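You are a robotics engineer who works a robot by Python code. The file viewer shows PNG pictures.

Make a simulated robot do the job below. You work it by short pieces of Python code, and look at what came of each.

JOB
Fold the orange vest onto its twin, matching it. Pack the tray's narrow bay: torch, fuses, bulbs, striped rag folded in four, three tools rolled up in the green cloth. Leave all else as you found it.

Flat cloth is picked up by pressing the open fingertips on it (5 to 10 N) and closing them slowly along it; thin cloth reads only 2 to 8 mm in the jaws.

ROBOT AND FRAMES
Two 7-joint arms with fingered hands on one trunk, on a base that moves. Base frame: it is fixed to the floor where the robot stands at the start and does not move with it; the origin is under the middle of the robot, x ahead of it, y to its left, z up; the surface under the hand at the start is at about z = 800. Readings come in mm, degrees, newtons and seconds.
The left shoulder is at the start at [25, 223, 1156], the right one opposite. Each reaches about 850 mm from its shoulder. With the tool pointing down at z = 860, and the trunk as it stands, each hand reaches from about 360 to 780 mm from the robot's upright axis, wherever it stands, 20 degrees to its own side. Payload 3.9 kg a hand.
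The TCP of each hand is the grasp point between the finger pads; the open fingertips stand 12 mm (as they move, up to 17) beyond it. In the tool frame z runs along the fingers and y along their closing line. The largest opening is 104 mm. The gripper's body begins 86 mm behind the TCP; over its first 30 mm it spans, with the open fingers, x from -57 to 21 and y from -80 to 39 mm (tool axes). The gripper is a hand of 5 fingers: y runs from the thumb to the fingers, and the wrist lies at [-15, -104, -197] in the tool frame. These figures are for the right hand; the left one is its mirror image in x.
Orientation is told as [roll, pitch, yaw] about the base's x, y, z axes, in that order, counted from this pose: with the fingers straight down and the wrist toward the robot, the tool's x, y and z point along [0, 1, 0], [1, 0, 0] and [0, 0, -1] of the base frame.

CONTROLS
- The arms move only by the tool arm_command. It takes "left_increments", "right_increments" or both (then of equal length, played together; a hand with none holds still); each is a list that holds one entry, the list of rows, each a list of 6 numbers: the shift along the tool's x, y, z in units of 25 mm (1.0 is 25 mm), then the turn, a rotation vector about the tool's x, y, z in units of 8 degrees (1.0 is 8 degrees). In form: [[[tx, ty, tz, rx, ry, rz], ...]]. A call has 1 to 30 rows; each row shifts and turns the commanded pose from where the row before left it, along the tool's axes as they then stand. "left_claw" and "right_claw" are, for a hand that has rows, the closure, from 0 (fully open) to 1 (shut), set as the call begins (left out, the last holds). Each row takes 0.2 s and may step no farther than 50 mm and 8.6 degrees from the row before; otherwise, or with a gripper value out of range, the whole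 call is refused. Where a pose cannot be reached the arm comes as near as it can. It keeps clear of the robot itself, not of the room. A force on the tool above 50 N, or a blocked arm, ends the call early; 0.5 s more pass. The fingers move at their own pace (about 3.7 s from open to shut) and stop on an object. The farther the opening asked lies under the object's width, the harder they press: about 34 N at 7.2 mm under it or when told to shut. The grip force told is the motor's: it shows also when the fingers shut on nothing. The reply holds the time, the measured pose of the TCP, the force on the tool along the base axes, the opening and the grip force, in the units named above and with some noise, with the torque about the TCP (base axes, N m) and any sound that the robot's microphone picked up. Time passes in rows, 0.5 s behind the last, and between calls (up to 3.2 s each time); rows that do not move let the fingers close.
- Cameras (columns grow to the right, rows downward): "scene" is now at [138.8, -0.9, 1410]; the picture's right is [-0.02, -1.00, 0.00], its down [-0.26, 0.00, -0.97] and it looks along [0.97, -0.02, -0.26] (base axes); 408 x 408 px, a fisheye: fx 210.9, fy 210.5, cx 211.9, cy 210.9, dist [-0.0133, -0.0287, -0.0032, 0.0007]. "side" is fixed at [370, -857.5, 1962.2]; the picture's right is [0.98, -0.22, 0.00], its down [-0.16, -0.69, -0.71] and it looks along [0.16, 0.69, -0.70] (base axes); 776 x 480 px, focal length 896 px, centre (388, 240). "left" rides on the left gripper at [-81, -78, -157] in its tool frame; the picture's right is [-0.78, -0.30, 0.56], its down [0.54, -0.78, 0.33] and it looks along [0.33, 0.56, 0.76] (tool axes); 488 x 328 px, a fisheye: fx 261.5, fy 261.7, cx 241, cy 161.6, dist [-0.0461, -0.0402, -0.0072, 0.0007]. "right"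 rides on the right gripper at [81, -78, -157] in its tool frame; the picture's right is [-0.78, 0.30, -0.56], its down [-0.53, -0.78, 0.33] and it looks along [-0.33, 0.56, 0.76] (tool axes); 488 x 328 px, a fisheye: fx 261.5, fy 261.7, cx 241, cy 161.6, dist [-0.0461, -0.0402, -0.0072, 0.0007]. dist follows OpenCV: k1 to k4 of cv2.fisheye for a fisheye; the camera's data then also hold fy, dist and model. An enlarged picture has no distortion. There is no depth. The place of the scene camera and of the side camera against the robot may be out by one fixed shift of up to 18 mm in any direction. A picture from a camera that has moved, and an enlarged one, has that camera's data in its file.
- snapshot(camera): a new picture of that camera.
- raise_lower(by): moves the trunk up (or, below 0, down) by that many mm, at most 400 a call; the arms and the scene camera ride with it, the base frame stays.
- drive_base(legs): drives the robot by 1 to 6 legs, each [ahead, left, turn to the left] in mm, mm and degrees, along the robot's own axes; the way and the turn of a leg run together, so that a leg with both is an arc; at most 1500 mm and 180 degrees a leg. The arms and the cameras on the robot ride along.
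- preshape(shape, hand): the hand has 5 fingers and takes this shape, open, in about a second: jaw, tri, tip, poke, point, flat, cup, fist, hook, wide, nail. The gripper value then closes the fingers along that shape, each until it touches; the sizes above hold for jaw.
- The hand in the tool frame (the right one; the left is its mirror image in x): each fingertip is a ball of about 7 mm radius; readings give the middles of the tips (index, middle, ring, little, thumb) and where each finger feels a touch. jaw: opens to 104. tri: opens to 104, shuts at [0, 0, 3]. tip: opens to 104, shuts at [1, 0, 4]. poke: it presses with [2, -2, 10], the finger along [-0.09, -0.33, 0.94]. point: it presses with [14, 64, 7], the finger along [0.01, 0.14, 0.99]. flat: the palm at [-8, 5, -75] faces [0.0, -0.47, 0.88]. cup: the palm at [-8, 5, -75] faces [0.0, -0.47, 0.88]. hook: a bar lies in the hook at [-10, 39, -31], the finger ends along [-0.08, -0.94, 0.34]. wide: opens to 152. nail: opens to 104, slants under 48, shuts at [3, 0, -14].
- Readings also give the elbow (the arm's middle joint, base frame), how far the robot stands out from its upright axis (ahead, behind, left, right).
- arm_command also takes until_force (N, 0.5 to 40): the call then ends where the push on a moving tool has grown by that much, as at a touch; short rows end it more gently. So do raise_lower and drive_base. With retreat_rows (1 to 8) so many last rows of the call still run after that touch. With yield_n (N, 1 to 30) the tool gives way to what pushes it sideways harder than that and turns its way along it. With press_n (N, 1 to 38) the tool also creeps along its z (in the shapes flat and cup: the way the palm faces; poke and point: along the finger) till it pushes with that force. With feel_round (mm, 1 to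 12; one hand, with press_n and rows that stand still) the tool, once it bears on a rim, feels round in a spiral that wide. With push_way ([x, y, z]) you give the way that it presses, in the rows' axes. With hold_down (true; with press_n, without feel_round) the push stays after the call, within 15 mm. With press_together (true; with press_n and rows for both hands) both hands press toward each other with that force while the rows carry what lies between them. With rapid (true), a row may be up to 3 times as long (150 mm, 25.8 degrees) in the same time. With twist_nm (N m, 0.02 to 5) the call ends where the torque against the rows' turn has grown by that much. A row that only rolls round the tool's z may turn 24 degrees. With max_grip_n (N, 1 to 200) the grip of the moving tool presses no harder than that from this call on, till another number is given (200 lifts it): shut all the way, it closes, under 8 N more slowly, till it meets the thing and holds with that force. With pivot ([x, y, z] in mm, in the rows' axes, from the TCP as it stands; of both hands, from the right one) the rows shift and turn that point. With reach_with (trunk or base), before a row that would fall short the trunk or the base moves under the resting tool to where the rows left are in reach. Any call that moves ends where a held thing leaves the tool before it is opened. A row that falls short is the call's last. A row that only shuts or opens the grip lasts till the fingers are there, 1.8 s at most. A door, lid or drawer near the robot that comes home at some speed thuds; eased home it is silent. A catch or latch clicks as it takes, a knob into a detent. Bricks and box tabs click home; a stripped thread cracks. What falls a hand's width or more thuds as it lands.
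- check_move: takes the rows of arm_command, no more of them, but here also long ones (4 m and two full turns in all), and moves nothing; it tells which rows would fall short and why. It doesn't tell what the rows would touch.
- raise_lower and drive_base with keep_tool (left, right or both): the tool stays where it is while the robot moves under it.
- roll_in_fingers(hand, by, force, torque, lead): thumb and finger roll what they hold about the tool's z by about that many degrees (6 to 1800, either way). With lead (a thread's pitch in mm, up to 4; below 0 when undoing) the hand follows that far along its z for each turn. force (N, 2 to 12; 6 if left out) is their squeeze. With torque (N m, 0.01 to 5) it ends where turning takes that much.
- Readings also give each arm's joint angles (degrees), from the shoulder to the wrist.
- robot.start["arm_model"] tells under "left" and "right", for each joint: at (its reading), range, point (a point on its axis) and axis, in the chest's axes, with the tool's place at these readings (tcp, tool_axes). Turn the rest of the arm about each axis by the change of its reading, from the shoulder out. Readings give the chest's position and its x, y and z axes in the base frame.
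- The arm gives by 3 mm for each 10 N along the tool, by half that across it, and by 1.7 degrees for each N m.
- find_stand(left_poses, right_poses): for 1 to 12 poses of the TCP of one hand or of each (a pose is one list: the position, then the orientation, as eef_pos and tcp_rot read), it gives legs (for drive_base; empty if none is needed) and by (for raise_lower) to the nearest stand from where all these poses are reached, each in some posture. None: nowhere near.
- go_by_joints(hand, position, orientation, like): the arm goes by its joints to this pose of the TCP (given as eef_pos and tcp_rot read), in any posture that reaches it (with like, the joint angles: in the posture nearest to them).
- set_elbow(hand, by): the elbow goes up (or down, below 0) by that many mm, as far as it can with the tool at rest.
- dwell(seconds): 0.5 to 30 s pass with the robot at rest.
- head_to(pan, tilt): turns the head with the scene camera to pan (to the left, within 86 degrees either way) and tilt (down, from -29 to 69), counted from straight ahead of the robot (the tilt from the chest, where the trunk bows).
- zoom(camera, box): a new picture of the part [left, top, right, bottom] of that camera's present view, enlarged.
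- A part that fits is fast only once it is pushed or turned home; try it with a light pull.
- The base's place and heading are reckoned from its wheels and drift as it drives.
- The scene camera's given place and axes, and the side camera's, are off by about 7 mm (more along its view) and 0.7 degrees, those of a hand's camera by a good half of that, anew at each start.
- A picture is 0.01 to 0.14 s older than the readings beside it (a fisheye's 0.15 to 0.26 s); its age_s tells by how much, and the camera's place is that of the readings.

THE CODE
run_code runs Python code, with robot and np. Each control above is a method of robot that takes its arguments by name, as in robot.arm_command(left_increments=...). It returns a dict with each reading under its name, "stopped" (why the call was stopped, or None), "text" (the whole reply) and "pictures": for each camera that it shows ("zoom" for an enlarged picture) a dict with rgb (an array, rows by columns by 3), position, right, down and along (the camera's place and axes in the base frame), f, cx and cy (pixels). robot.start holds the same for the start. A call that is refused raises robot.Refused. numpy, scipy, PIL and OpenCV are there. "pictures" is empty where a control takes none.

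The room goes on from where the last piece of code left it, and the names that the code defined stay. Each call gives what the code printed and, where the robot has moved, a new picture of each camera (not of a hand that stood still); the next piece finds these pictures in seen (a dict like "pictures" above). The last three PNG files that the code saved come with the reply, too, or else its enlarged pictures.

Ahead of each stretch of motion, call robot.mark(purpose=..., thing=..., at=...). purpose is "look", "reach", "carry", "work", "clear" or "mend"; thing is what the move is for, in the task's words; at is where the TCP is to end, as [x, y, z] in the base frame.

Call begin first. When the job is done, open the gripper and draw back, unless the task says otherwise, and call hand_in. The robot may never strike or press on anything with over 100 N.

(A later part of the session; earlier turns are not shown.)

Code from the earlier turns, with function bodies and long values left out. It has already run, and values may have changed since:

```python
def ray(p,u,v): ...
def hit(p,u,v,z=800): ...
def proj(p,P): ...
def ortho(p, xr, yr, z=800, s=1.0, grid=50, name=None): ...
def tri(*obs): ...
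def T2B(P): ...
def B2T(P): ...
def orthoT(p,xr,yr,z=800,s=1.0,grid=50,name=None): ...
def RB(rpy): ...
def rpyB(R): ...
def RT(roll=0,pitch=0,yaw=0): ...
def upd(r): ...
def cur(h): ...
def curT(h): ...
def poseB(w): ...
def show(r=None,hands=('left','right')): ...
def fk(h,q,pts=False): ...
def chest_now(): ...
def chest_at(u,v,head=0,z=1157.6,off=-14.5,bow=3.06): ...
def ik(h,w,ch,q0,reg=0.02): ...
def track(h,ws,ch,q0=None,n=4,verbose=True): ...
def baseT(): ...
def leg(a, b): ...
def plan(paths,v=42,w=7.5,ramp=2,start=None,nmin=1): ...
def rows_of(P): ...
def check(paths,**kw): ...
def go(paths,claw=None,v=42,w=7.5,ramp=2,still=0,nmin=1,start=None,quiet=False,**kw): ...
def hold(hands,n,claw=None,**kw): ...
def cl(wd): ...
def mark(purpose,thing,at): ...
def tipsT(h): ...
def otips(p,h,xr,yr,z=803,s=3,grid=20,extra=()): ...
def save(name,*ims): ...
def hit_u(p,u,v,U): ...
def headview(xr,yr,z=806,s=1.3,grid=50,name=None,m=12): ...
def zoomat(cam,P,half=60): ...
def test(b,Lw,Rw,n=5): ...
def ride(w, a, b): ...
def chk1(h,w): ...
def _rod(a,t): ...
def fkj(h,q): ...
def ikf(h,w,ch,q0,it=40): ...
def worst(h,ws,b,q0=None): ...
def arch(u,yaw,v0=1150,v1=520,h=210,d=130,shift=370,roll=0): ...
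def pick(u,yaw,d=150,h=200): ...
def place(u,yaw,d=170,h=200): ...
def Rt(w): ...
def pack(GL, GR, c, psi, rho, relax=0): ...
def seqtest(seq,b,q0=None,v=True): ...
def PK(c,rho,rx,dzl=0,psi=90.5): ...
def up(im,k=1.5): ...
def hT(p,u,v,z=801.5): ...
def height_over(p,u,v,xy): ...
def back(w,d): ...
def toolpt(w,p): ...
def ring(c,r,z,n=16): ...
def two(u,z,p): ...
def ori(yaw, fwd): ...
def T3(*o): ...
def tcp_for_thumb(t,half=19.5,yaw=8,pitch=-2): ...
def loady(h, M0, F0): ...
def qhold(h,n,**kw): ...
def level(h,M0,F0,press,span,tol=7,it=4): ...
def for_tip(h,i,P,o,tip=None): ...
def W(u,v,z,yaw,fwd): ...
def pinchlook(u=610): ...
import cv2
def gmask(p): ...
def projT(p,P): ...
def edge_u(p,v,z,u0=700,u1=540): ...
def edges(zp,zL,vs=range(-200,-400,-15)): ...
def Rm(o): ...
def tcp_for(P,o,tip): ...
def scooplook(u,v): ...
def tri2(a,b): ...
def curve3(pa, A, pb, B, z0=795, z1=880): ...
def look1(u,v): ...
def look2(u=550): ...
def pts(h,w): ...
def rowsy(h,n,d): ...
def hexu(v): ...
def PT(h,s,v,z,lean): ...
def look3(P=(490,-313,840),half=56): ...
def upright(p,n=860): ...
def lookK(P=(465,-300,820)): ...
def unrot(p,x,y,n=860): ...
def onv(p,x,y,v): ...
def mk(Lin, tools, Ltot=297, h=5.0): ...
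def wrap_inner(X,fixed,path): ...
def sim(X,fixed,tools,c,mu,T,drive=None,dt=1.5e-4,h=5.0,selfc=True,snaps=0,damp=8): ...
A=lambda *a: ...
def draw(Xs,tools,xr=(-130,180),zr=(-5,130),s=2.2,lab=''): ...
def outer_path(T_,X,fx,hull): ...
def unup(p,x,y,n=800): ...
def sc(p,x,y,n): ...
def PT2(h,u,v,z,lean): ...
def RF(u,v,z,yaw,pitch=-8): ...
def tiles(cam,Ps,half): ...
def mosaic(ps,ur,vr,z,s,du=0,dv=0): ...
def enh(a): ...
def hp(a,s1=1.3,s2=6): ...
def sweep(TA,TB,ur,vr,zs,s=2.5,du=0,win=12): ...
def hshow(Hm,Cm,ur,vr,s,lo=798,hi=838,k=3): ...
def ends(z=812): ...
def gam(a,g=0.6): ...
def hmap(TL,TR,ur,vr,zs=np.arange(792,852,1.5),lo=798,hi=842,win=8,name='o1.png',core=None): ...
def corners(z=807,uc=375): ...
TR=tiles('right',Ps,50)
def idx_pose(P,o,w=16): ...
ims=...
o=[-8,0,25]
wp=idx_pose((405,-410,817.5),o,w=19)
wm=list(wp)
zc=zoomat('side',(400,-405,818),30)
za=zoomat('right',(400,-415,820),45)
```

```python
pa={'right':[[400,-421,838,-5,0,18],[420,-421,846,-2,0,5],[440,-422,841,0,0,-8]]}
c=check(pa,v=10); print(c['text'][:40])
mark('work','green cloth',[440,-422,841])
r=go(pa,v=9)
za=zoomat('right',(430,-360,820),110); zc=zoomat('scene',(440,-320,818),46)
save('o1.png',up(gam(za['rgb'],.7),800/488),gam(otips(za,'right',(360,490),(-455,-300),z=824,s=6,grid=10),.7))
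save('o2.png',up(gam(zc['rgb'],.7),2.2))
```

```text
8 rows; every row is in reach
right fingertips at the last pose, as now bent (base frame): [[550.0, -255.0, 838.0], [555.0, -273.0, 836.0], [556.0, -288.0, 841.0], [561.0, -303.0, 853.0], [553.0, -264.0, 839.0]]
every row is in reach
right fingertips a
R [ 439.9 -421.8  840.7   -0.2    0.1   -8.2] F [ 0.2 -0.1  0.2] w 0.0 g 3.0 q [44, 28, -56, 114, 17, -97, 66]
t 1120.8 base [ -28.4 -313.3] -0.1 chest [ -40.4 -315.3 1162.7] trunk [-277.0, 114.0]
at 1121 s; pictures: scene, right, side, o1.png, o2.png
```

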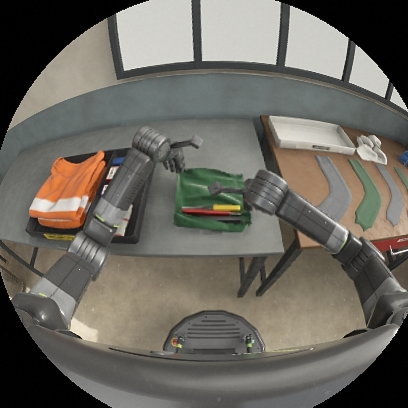

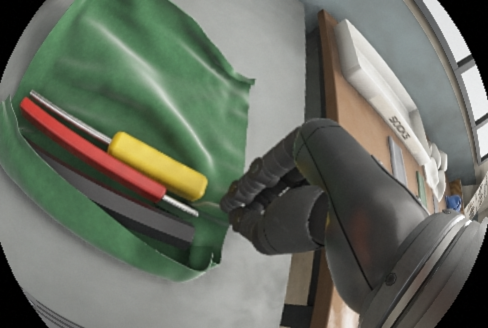

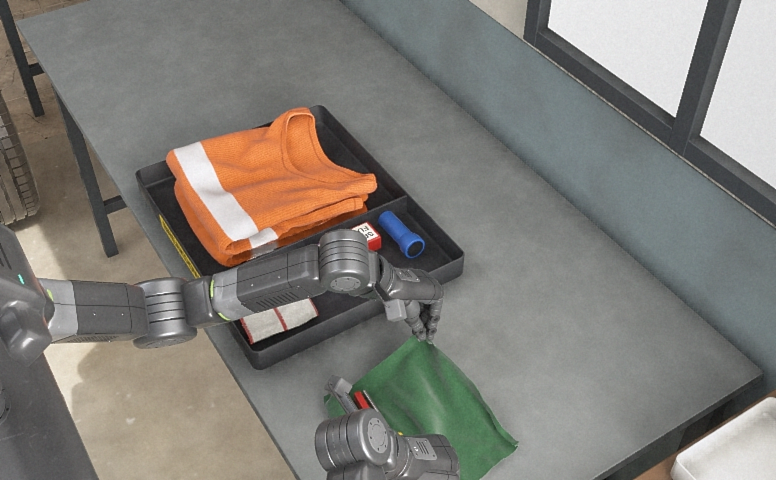

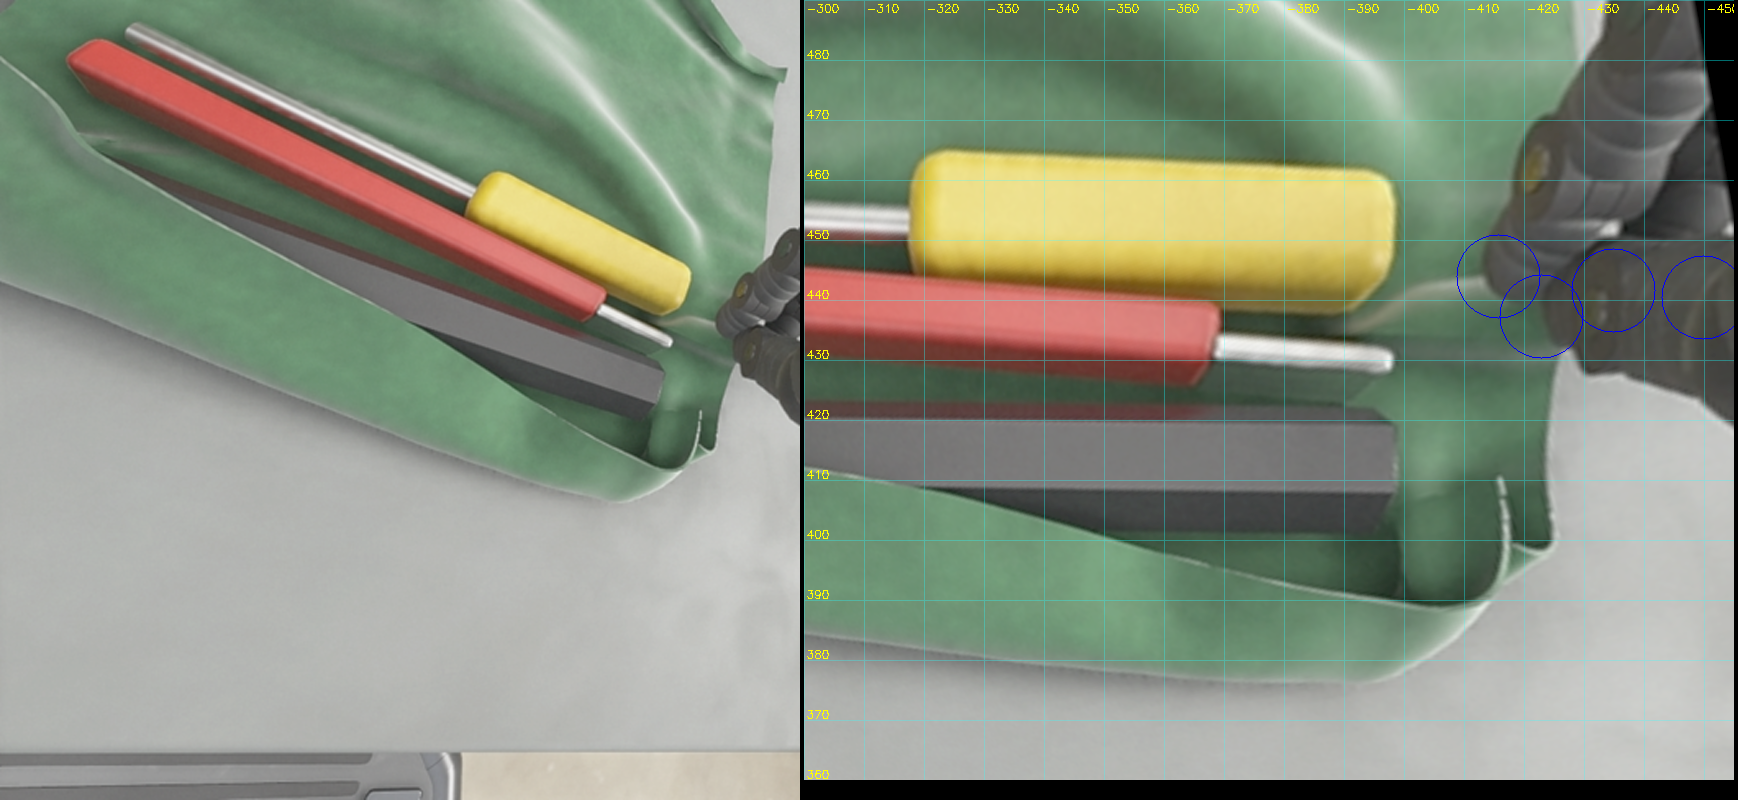

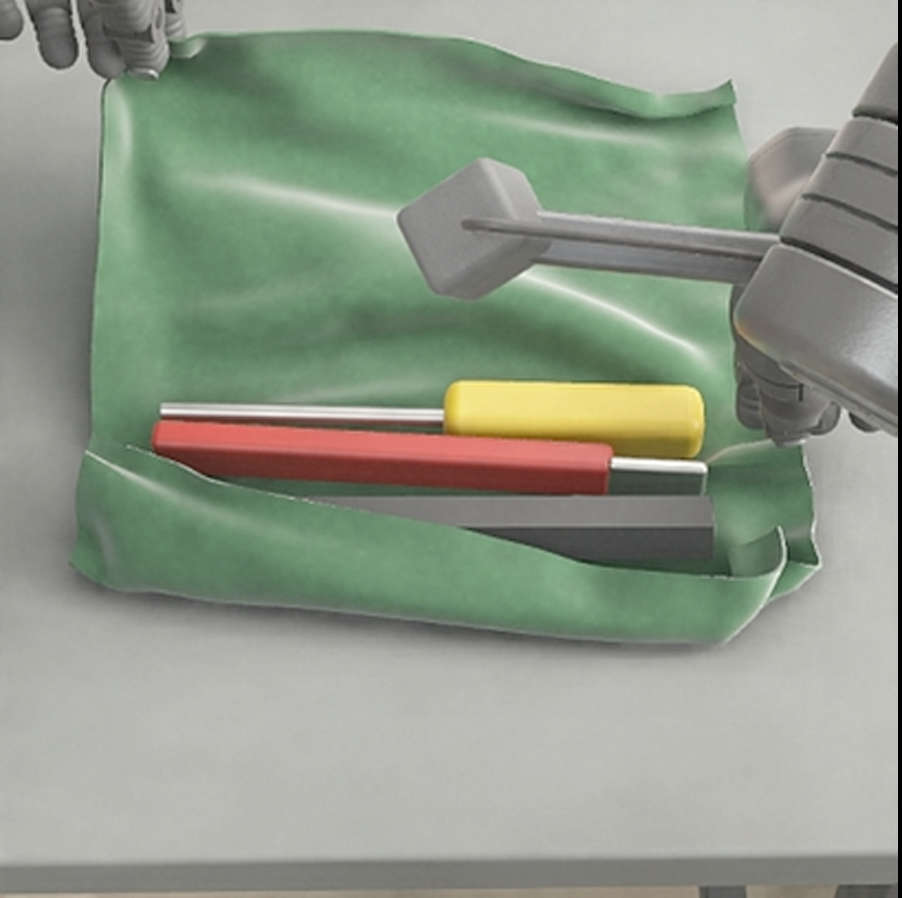

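```python
za=zoomat('right',(395,-385,822),50); zs_=zoomat('side',(395,-385,822),26); zb=zoomat('left',(395,-385,822),30); zc=zoomat('scene',(395,-385,822),16)
def g7(p,z,ur=(365,445),vr=(-435,-345),s=5):
    a,_=mosaic([p],ur,vr,z,s); im=gam(np.clip(a,0,255).astype(np.uint8),.7)
    for u in range(int(np.ceil(ur[0]/10))*10,ur[1],10): cv2.line(im,(0,(ur[1]-u)*s),(im.shape[1],(ur[1]-u)*s),(0,255,255),1); cv2.putText(im,str(u),(2,(ur[1]-u)*s-2),0,.4,(255,255,0),1)
    for v in range(int(np.ceil(vr[0]/10))*10,vr[1],10): cv2.line(im,((vr[1]-v)*s,0),((vr[1]-v)*s,im.shape[0]),(0,255,255),1); cv2.putText(im,str(v),((vr[1]-v)*s,12),0,.4,(255,255,0),1)
    return im
save('o1.png',*[g7(p,822) for p in (za,zc,zb,zs_)])
print([np.round(B2T(np.array(p['position']))) for p in (za,zc,zb,zs_)])
```

```text
[array([ 375., -329.,  998.]), array([  80., -315., 1341.]), array([ 490., -278., 1034.]), array([  79., -930., 1962.])]
at 1121 s; pictures: o1.png
```

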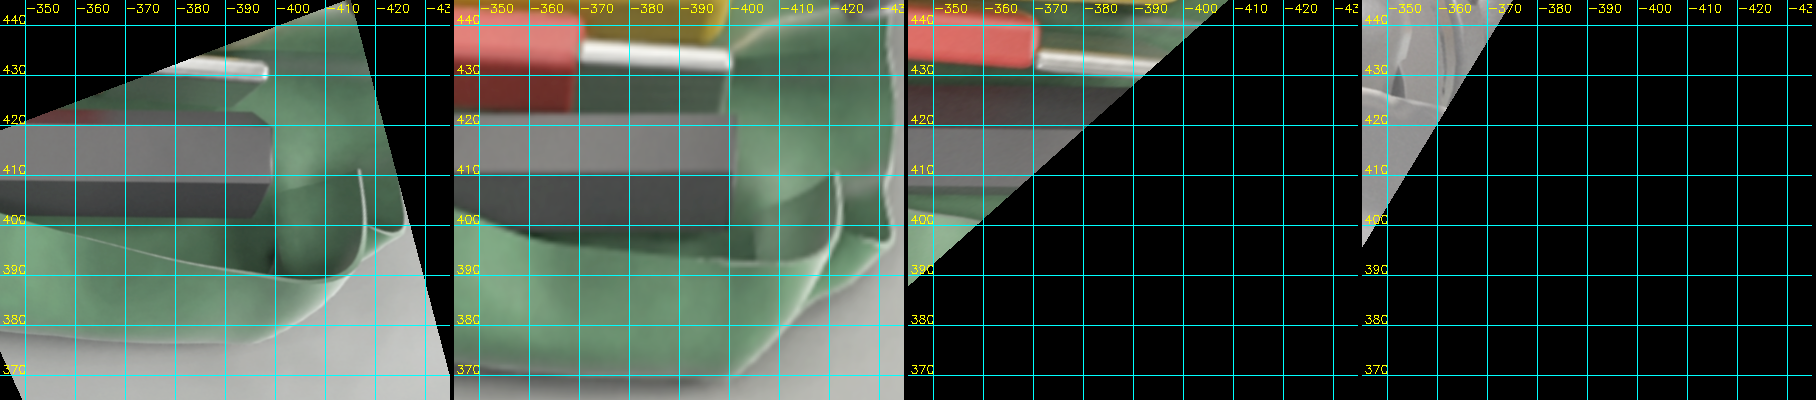

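```python
o=[0,0,0]
def ip(u,z,v=-374,w=20): return tcp_for((u,v,z),o,[6,w/2+7,4])
pa={'right':[[415,-400,852,0,0,-4],ip(401,838),ip(400.3,825),ip(395.5,816)]}
print(np.round(pa['right'],1))
mark('mend','green cloth',pa['right'][-1][:3])
r=go({'right':pa['right'][:2]},claw={'right':cl(20)},v=13)
za=zoomat('right',(395,-385,822),60)
save('o1.png',up(gam(za['rgb'],.7),800/488),gam(otips(za,'right',(350,450),(-435,-335),z=822,s=7,grid=10),.7))
print(np.round(tipsT('right'),1).tolist())
```

```text
[[ 415.  -400.   852.     0.     0.    -4. ]
 [ 384.  -380.   842.     0.     0.     0. ]
 [ 383.3 -380.   829.     0.     0.     0. ]
 [ 378.5 -380.   820.     0.     0.     0. ]]
R [ 384.3 -379.7  841.8   -0.2    0.    -0.2] F [ 0.  -0.2  0.4] w 18.4 g 0.0 q [42, 26, -60, 123, 14, -101, 65]
t 1122.8 base [ -28.3 -313.3] -0.1 chest [ -40.5 -315.1 1162.7] trunk [-277.0, 114.0]
[[401.4, -373.0, 837.4], [400.5, -390.6, 838.3], [401.0, -406.7, 841.7], [403.8, -422.5, 853.1], [365.9, -379.7, 839.1]]
at 1123 s; pictures: scene, right, side, o1.png
```

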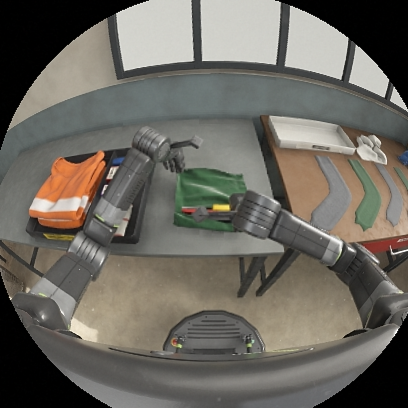

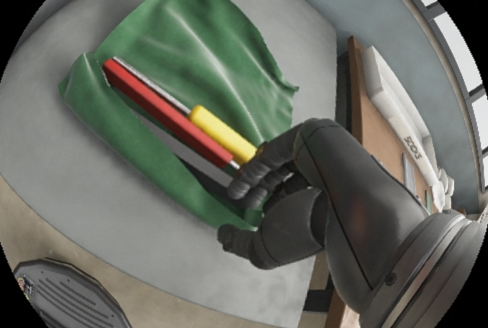

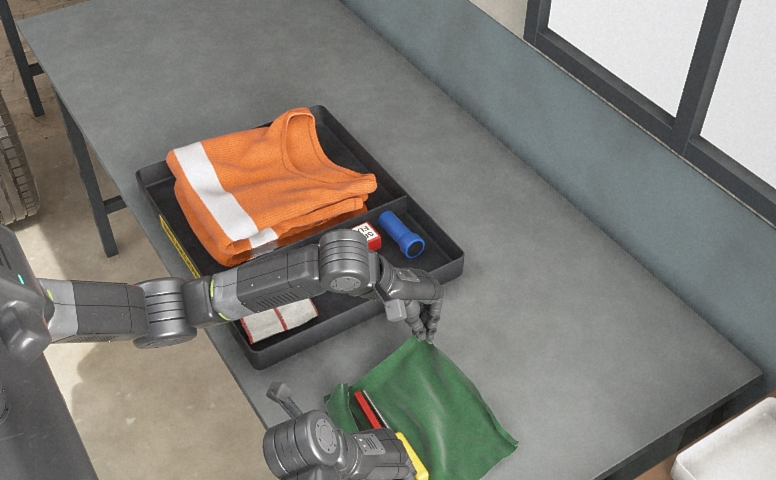

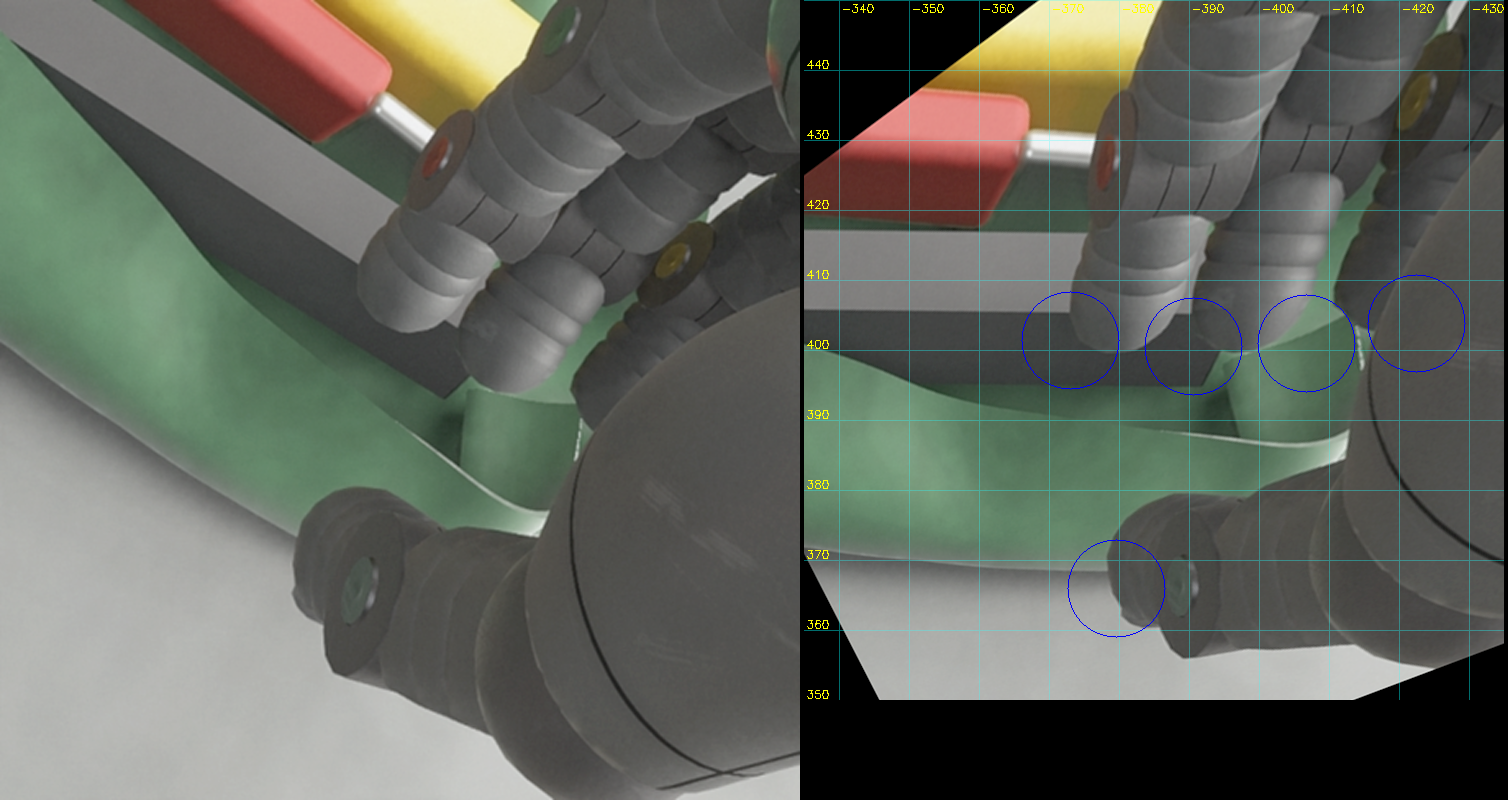

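```python
r=go({'right':[ip(400,825),ip(394.5,815.5)]},v=6,until_force=3)
za=zoomat('right',(390,-385,818),55)
save('o1.png',up(gam(za['rgb'],.7),800/488))
print(np.round(tipsT('right'),1).tolist())
```

```text
STOPPED: stopped in row 6 (right hand): the force on the tool changed by as much as was asked; the commanded pose now lies on the row's line, as far along as the tool got
R [ 379.8 -380.6  823.     0.2   -0.2    0.3] F [-0.2  0.2  1.4] w 18.4 g 0.1 q [40, 27, -62, 122, 13, -97, 66]
t 1124.8 base [ -28.4 -313.3] -0.1 chest [ -40.6 -315.1 1162.3] trunk [-277.0, 114.0]
[[396.8, -373.8, 818.7], [396.0, -391.4, 819.5], [396.7, -407.5, 822.8], [399.7, -423.3, 834.1], [361.4, -380.8, 820.2]]
at 1125 s; pictures: scene, right, side, o1.png
```

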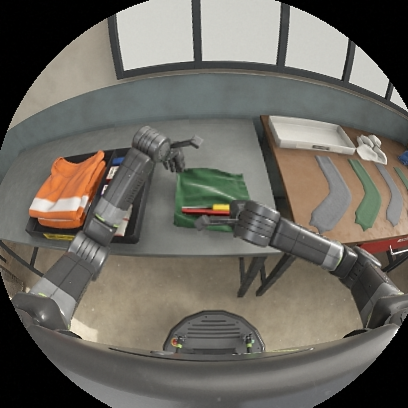

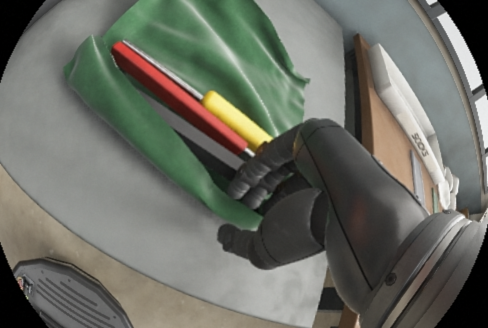

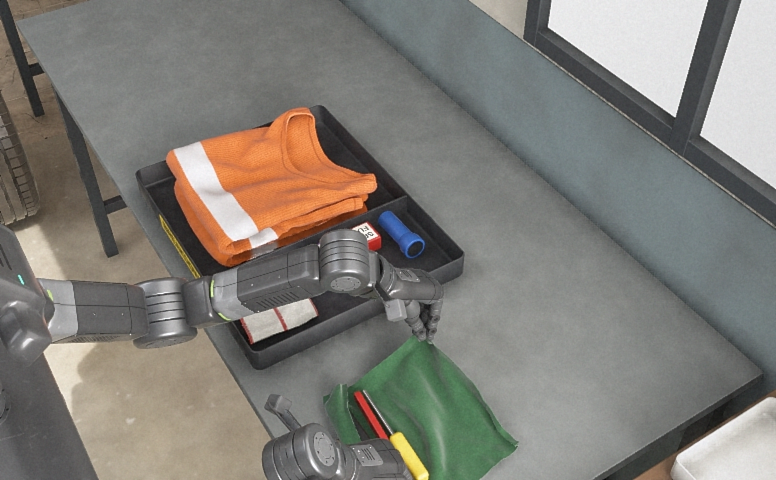

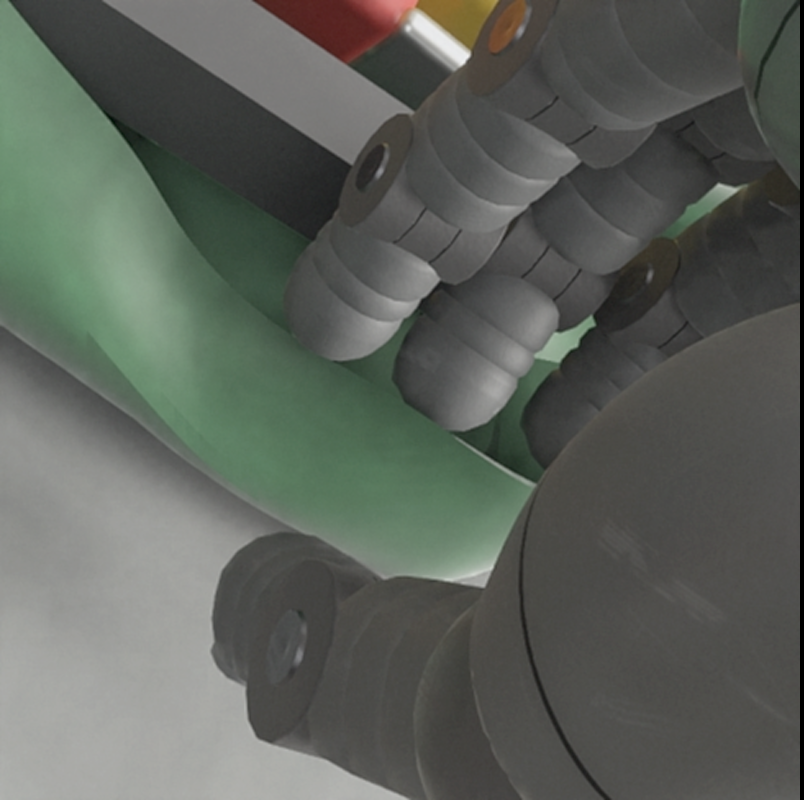

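```python
zb=zoomat('left',(392,-365,818),22); zc=zoomat('scene',(392,-370,818),14); zs_=zoomat('side',(392,-360,818),22)
za=zoomat('right',(390,-370,818),30)
save('o1.png',up(gam(zb['rgb'],.6),1.5),up(gam(zc['rgb'],.7),1.8))
save('o2.png',up(gam(za['rgb'],.7),1.5),gam(zs_['rgb'],.7))
```

```text
at 1125 s; pictures: o1.png, o2.png
```

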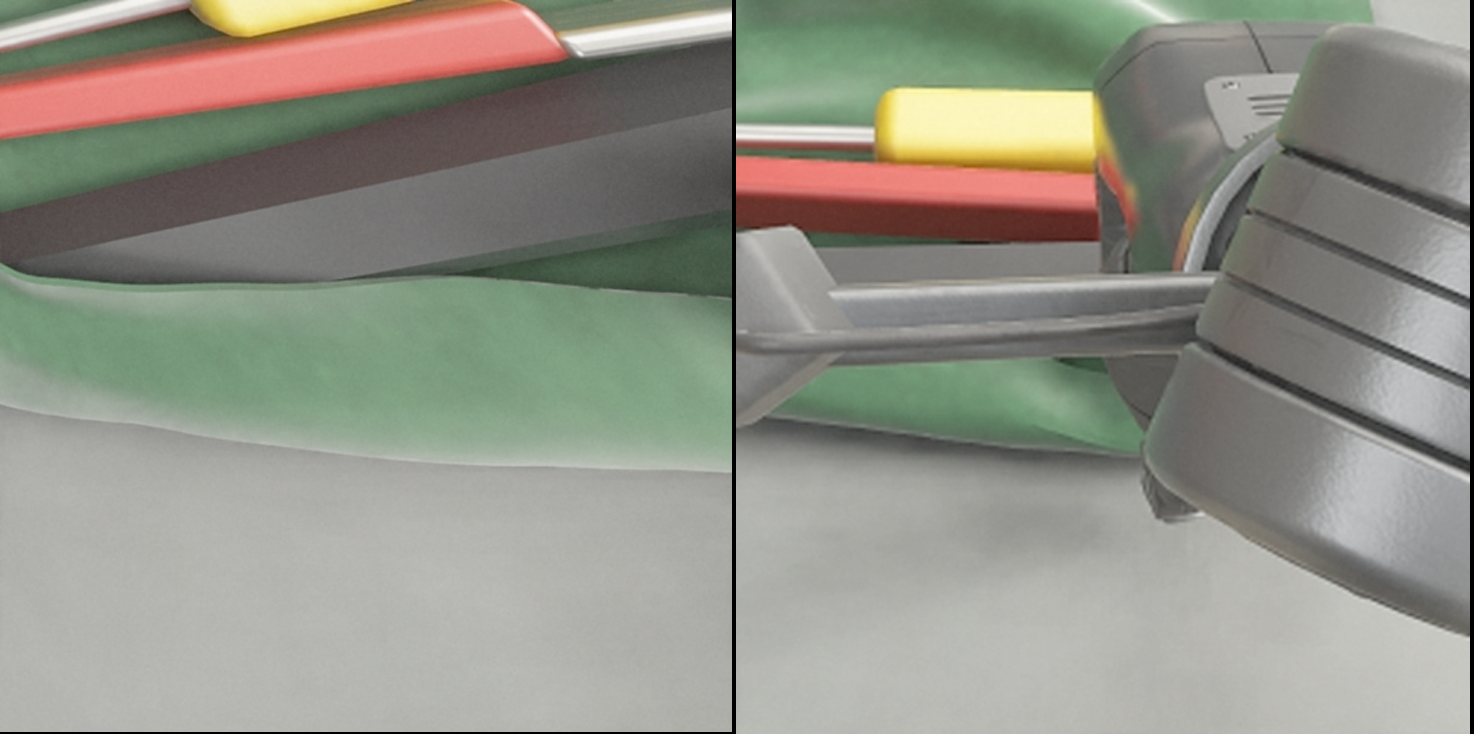

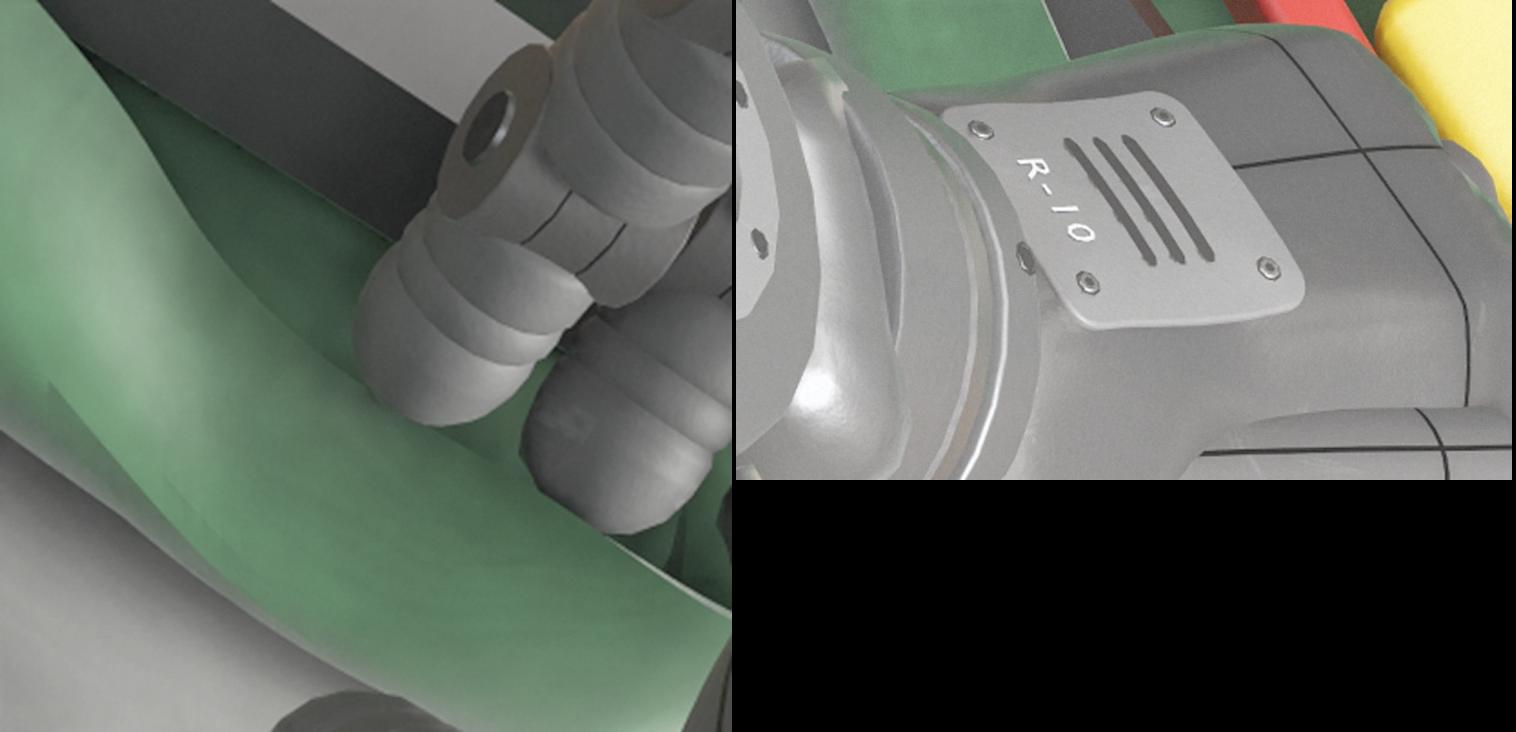

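```python
pa={'right':[ip(401.5,830,-376),ip(402,832,-392),ip(401,825,-393),ip(397.3,819,-393)]}
r=go(pa,v=8)
za=zoomat('right',(390,-395,818),50)
save('o1.png',up(gam(za['rgb'],.7),800/488))
print(np.round(tipsT('right'),1).tolist())
```

```text
R [ 380.1 -399.   822.1    0.3    0.1   -0.2] F [0.1 0.2 0.4] w 18.6 g 0.0 q [39, 30, -60, 124, 14, -96, 66]
t 1126.8 base [ -28.4 -313.3] -0.1 chest [ -40.5 -315.2 1162.3] trunk [-277.0, 114.0]
[[397.2, -392.4, 817.7], [396.3, -410.0, 818.5], [396.8, -426.1, 821.7], [399.7, -442.0, 833.0], [361.7, -399.1, 819.4]]
at 1127 s; pictures: scene, right, side, o1.png
```

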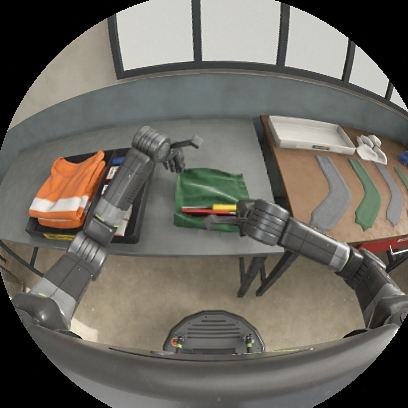

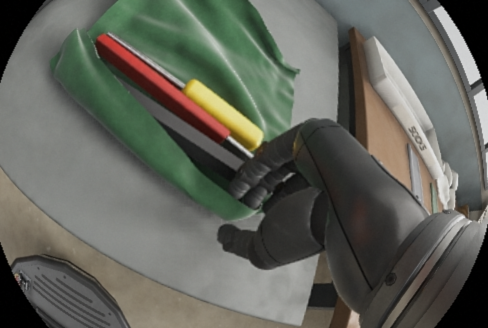

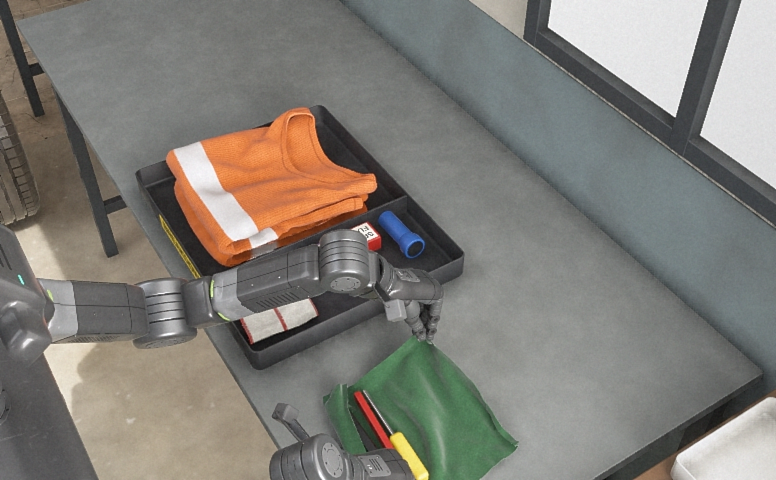

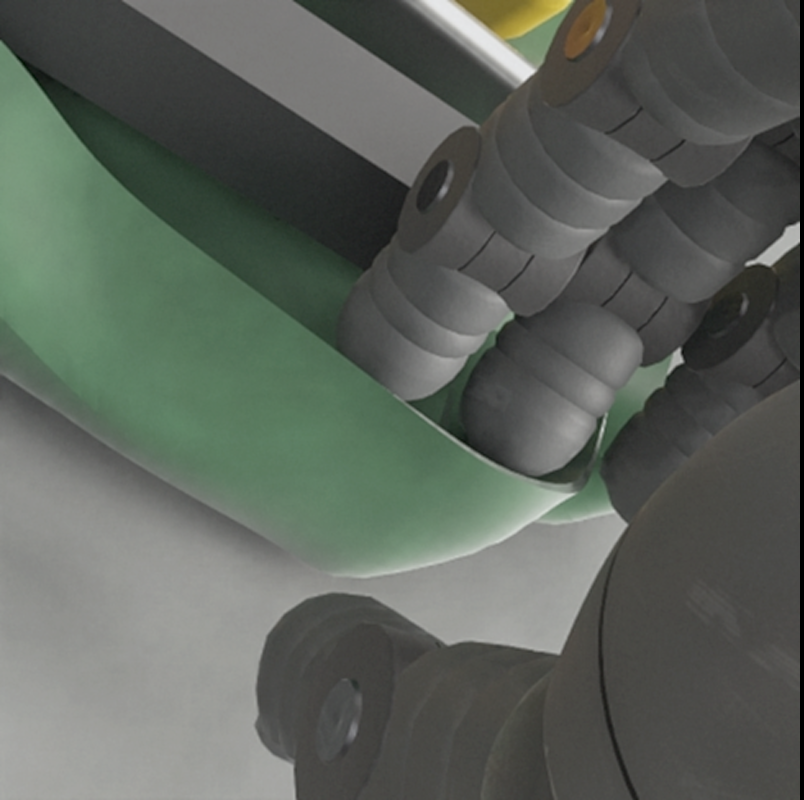

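```python
r=go({'right':[ip(395.8,815,-393.5)]},v=4)
za=zoomat('right',(390,-395,818),50)
save('o1.png',up(gam(za['rgb'],.7),800/488))
print(np.round(tipsT('right'),1).tolist())
```

```text
R [ 378.8 -399.3  819.5   -0.2    0.1   -0.2] F [0.  0.  0.2] w 18.6 g 0.0 q [39, 30, -61, 123, 13, -96, 66]
t 1127.6 base [ -28.3 -313.3] -0.1 chest [ -40.5 -315.2 1162.3] trunk [-277.0, 114.0]
[[395.9, -392.7, 815.0], [394.9, -410.3, 816.0], [395.5, -426.4, 819.4], [398.3, -442.1, 830.8], [360.4, -399.4, 816.8]]
at 1128 s; pictures: scene, side, o1.png
```

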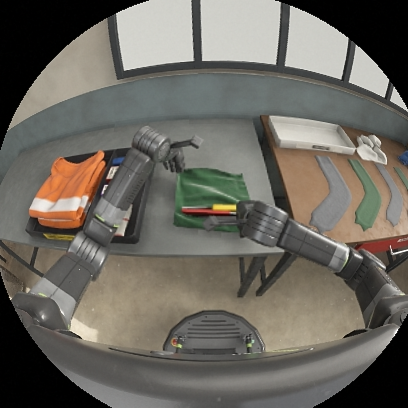

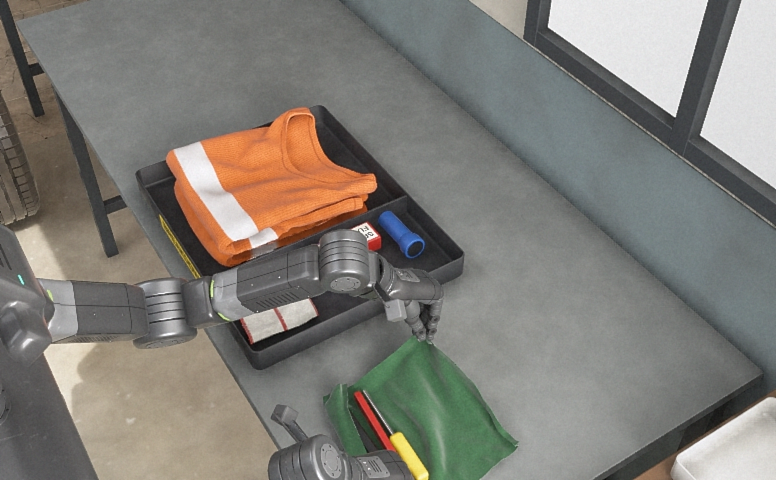

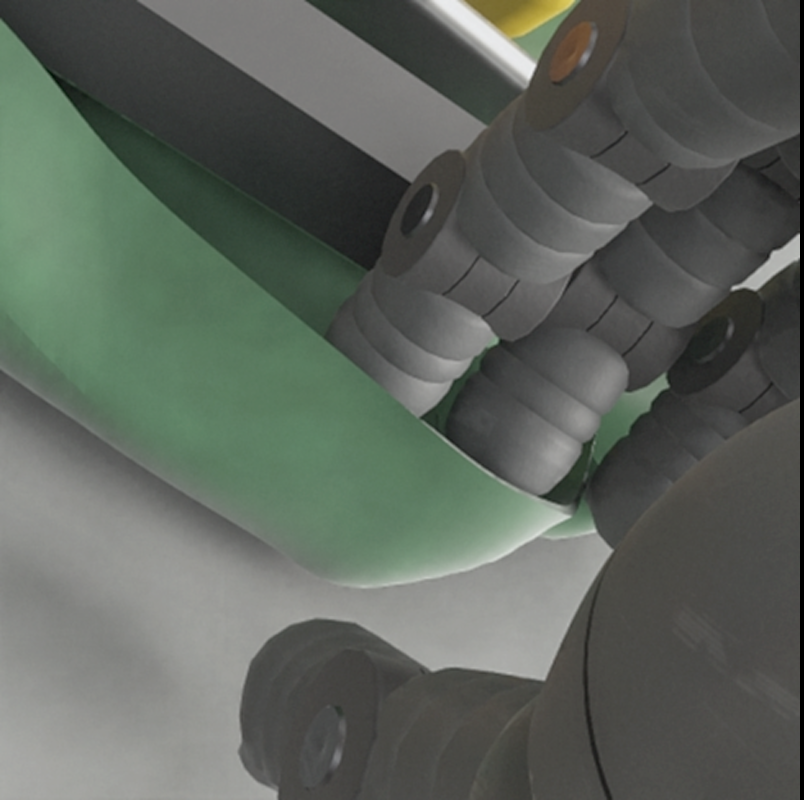

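```python
mark('work','green cloth',[379,-399,817])
r=go({'right':[ip(394.8,812.8,-393.5)]},v=4,quiet=True)
r=go({'right':[[380,-399.5,816.8,0,0,0]]},claw={'right':1.0},v=3,still=4)
za=zoomat('right',(385,-395,818),50)
save('o1.png',up(gam(za['rgb'],.7),800/488))
print(np.round(tipsT('right'),1).tolist())
```

```text
R [ 379.6 -398.8  816.5    0.3   -0.2   -0.2] F [ 0.6 -0.2  0.5] w 0.0 g 33.9 q [38, 30, -61, 123, 13, -95, 66]
t 1130.3 base [ -28.3 -313.3] -0.1 chest [ -40.5 -315.2 1162.3] trunk [-277.0, 114.0]
[[381.3, -391.7, 811.9], [384.5, -407.9, 811.7], [380.2, -426.0, 816.2], [380.1, -441.9, 828.4], [374.5, -399.3, 812.9]]
at 1131 s; pictures: scene, right, side, o1.png
```

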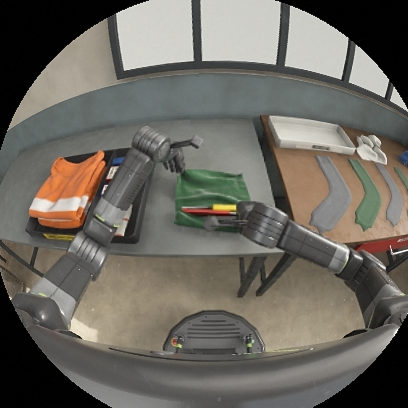

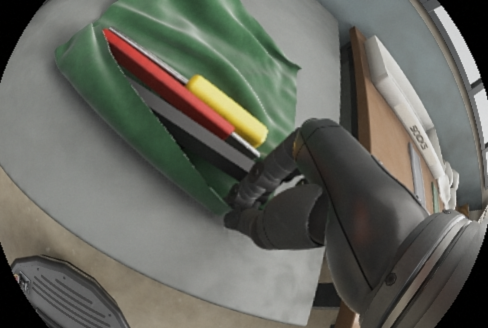

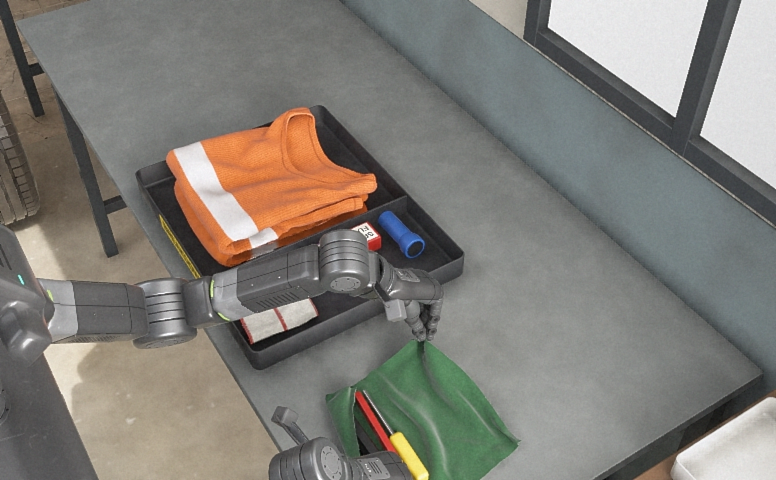

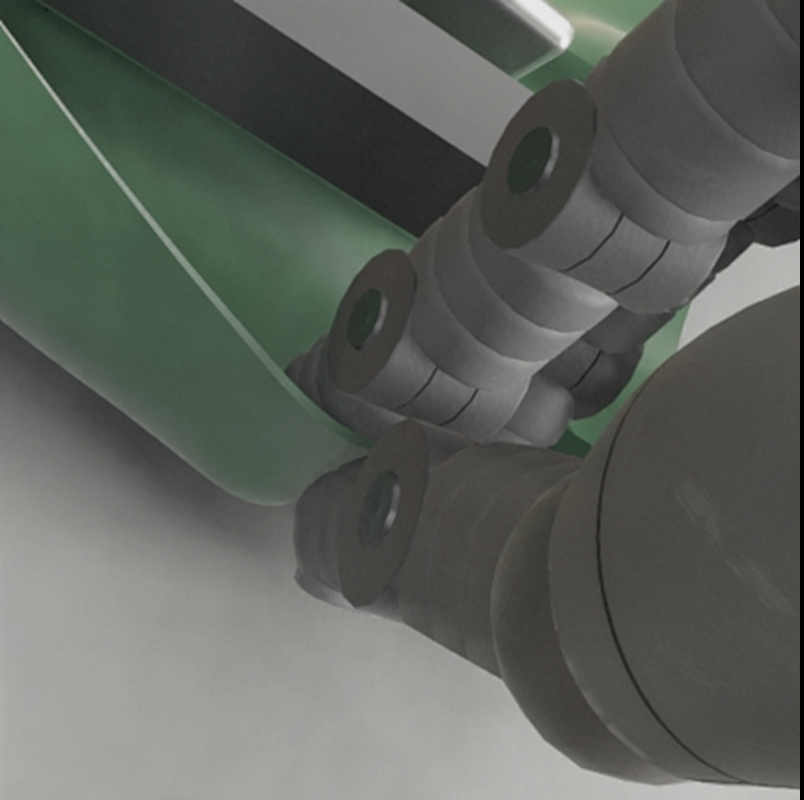

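```python
pa={'right':[[386,-400,835,0,2,0],[401,-401,845,0,6,0],[416,-402,843,0,9,0],[424,-403,838,0,11,0]]}
c=check(pa,v=10); print(c['text'][:40])
mark('work','green cloth',[424,-403,838])
r=go(pa,v=8)
za=zoomat('right',(430,-350,820),110); zc=zoomat('scene',(440,-320,818),46)
save('o1.png',up(gam(za['rgb'],.7),800/488),gam(otips(za,'right',(360,490),(-455,-300),z=824,s=6,grid=10),.7))
save('o2.png',up(gam(zc['rgb'],.7),2.2))
```

```text
9 rows; every row is in reach
right fingertips at the last pose, as now bent (base frame): [[529.0, -241.0, 833.0], [536.0, -256.0, 832.0], [538.0, -274.0, 838.0], [547.0, -288.0, 849.0], [525.0, -251.0, 836.0]]
every row is in reach
right fingertips a
R [ 423.7 -403.6  836.9   -0.1   10.6    0.4] F [-0.   0.2  0.3] w 0.0 g 34.2 q [46, 26, -54, 110, 29, -98, 57]
t 1135.4 base [ -28.4 -313.3] -0.1 chest [ -40.2 -315.1 1162.3] trunk [-277.0, 114.0]
at 1135 s; pictures: scene, right, side, o1.png, o2.png
```

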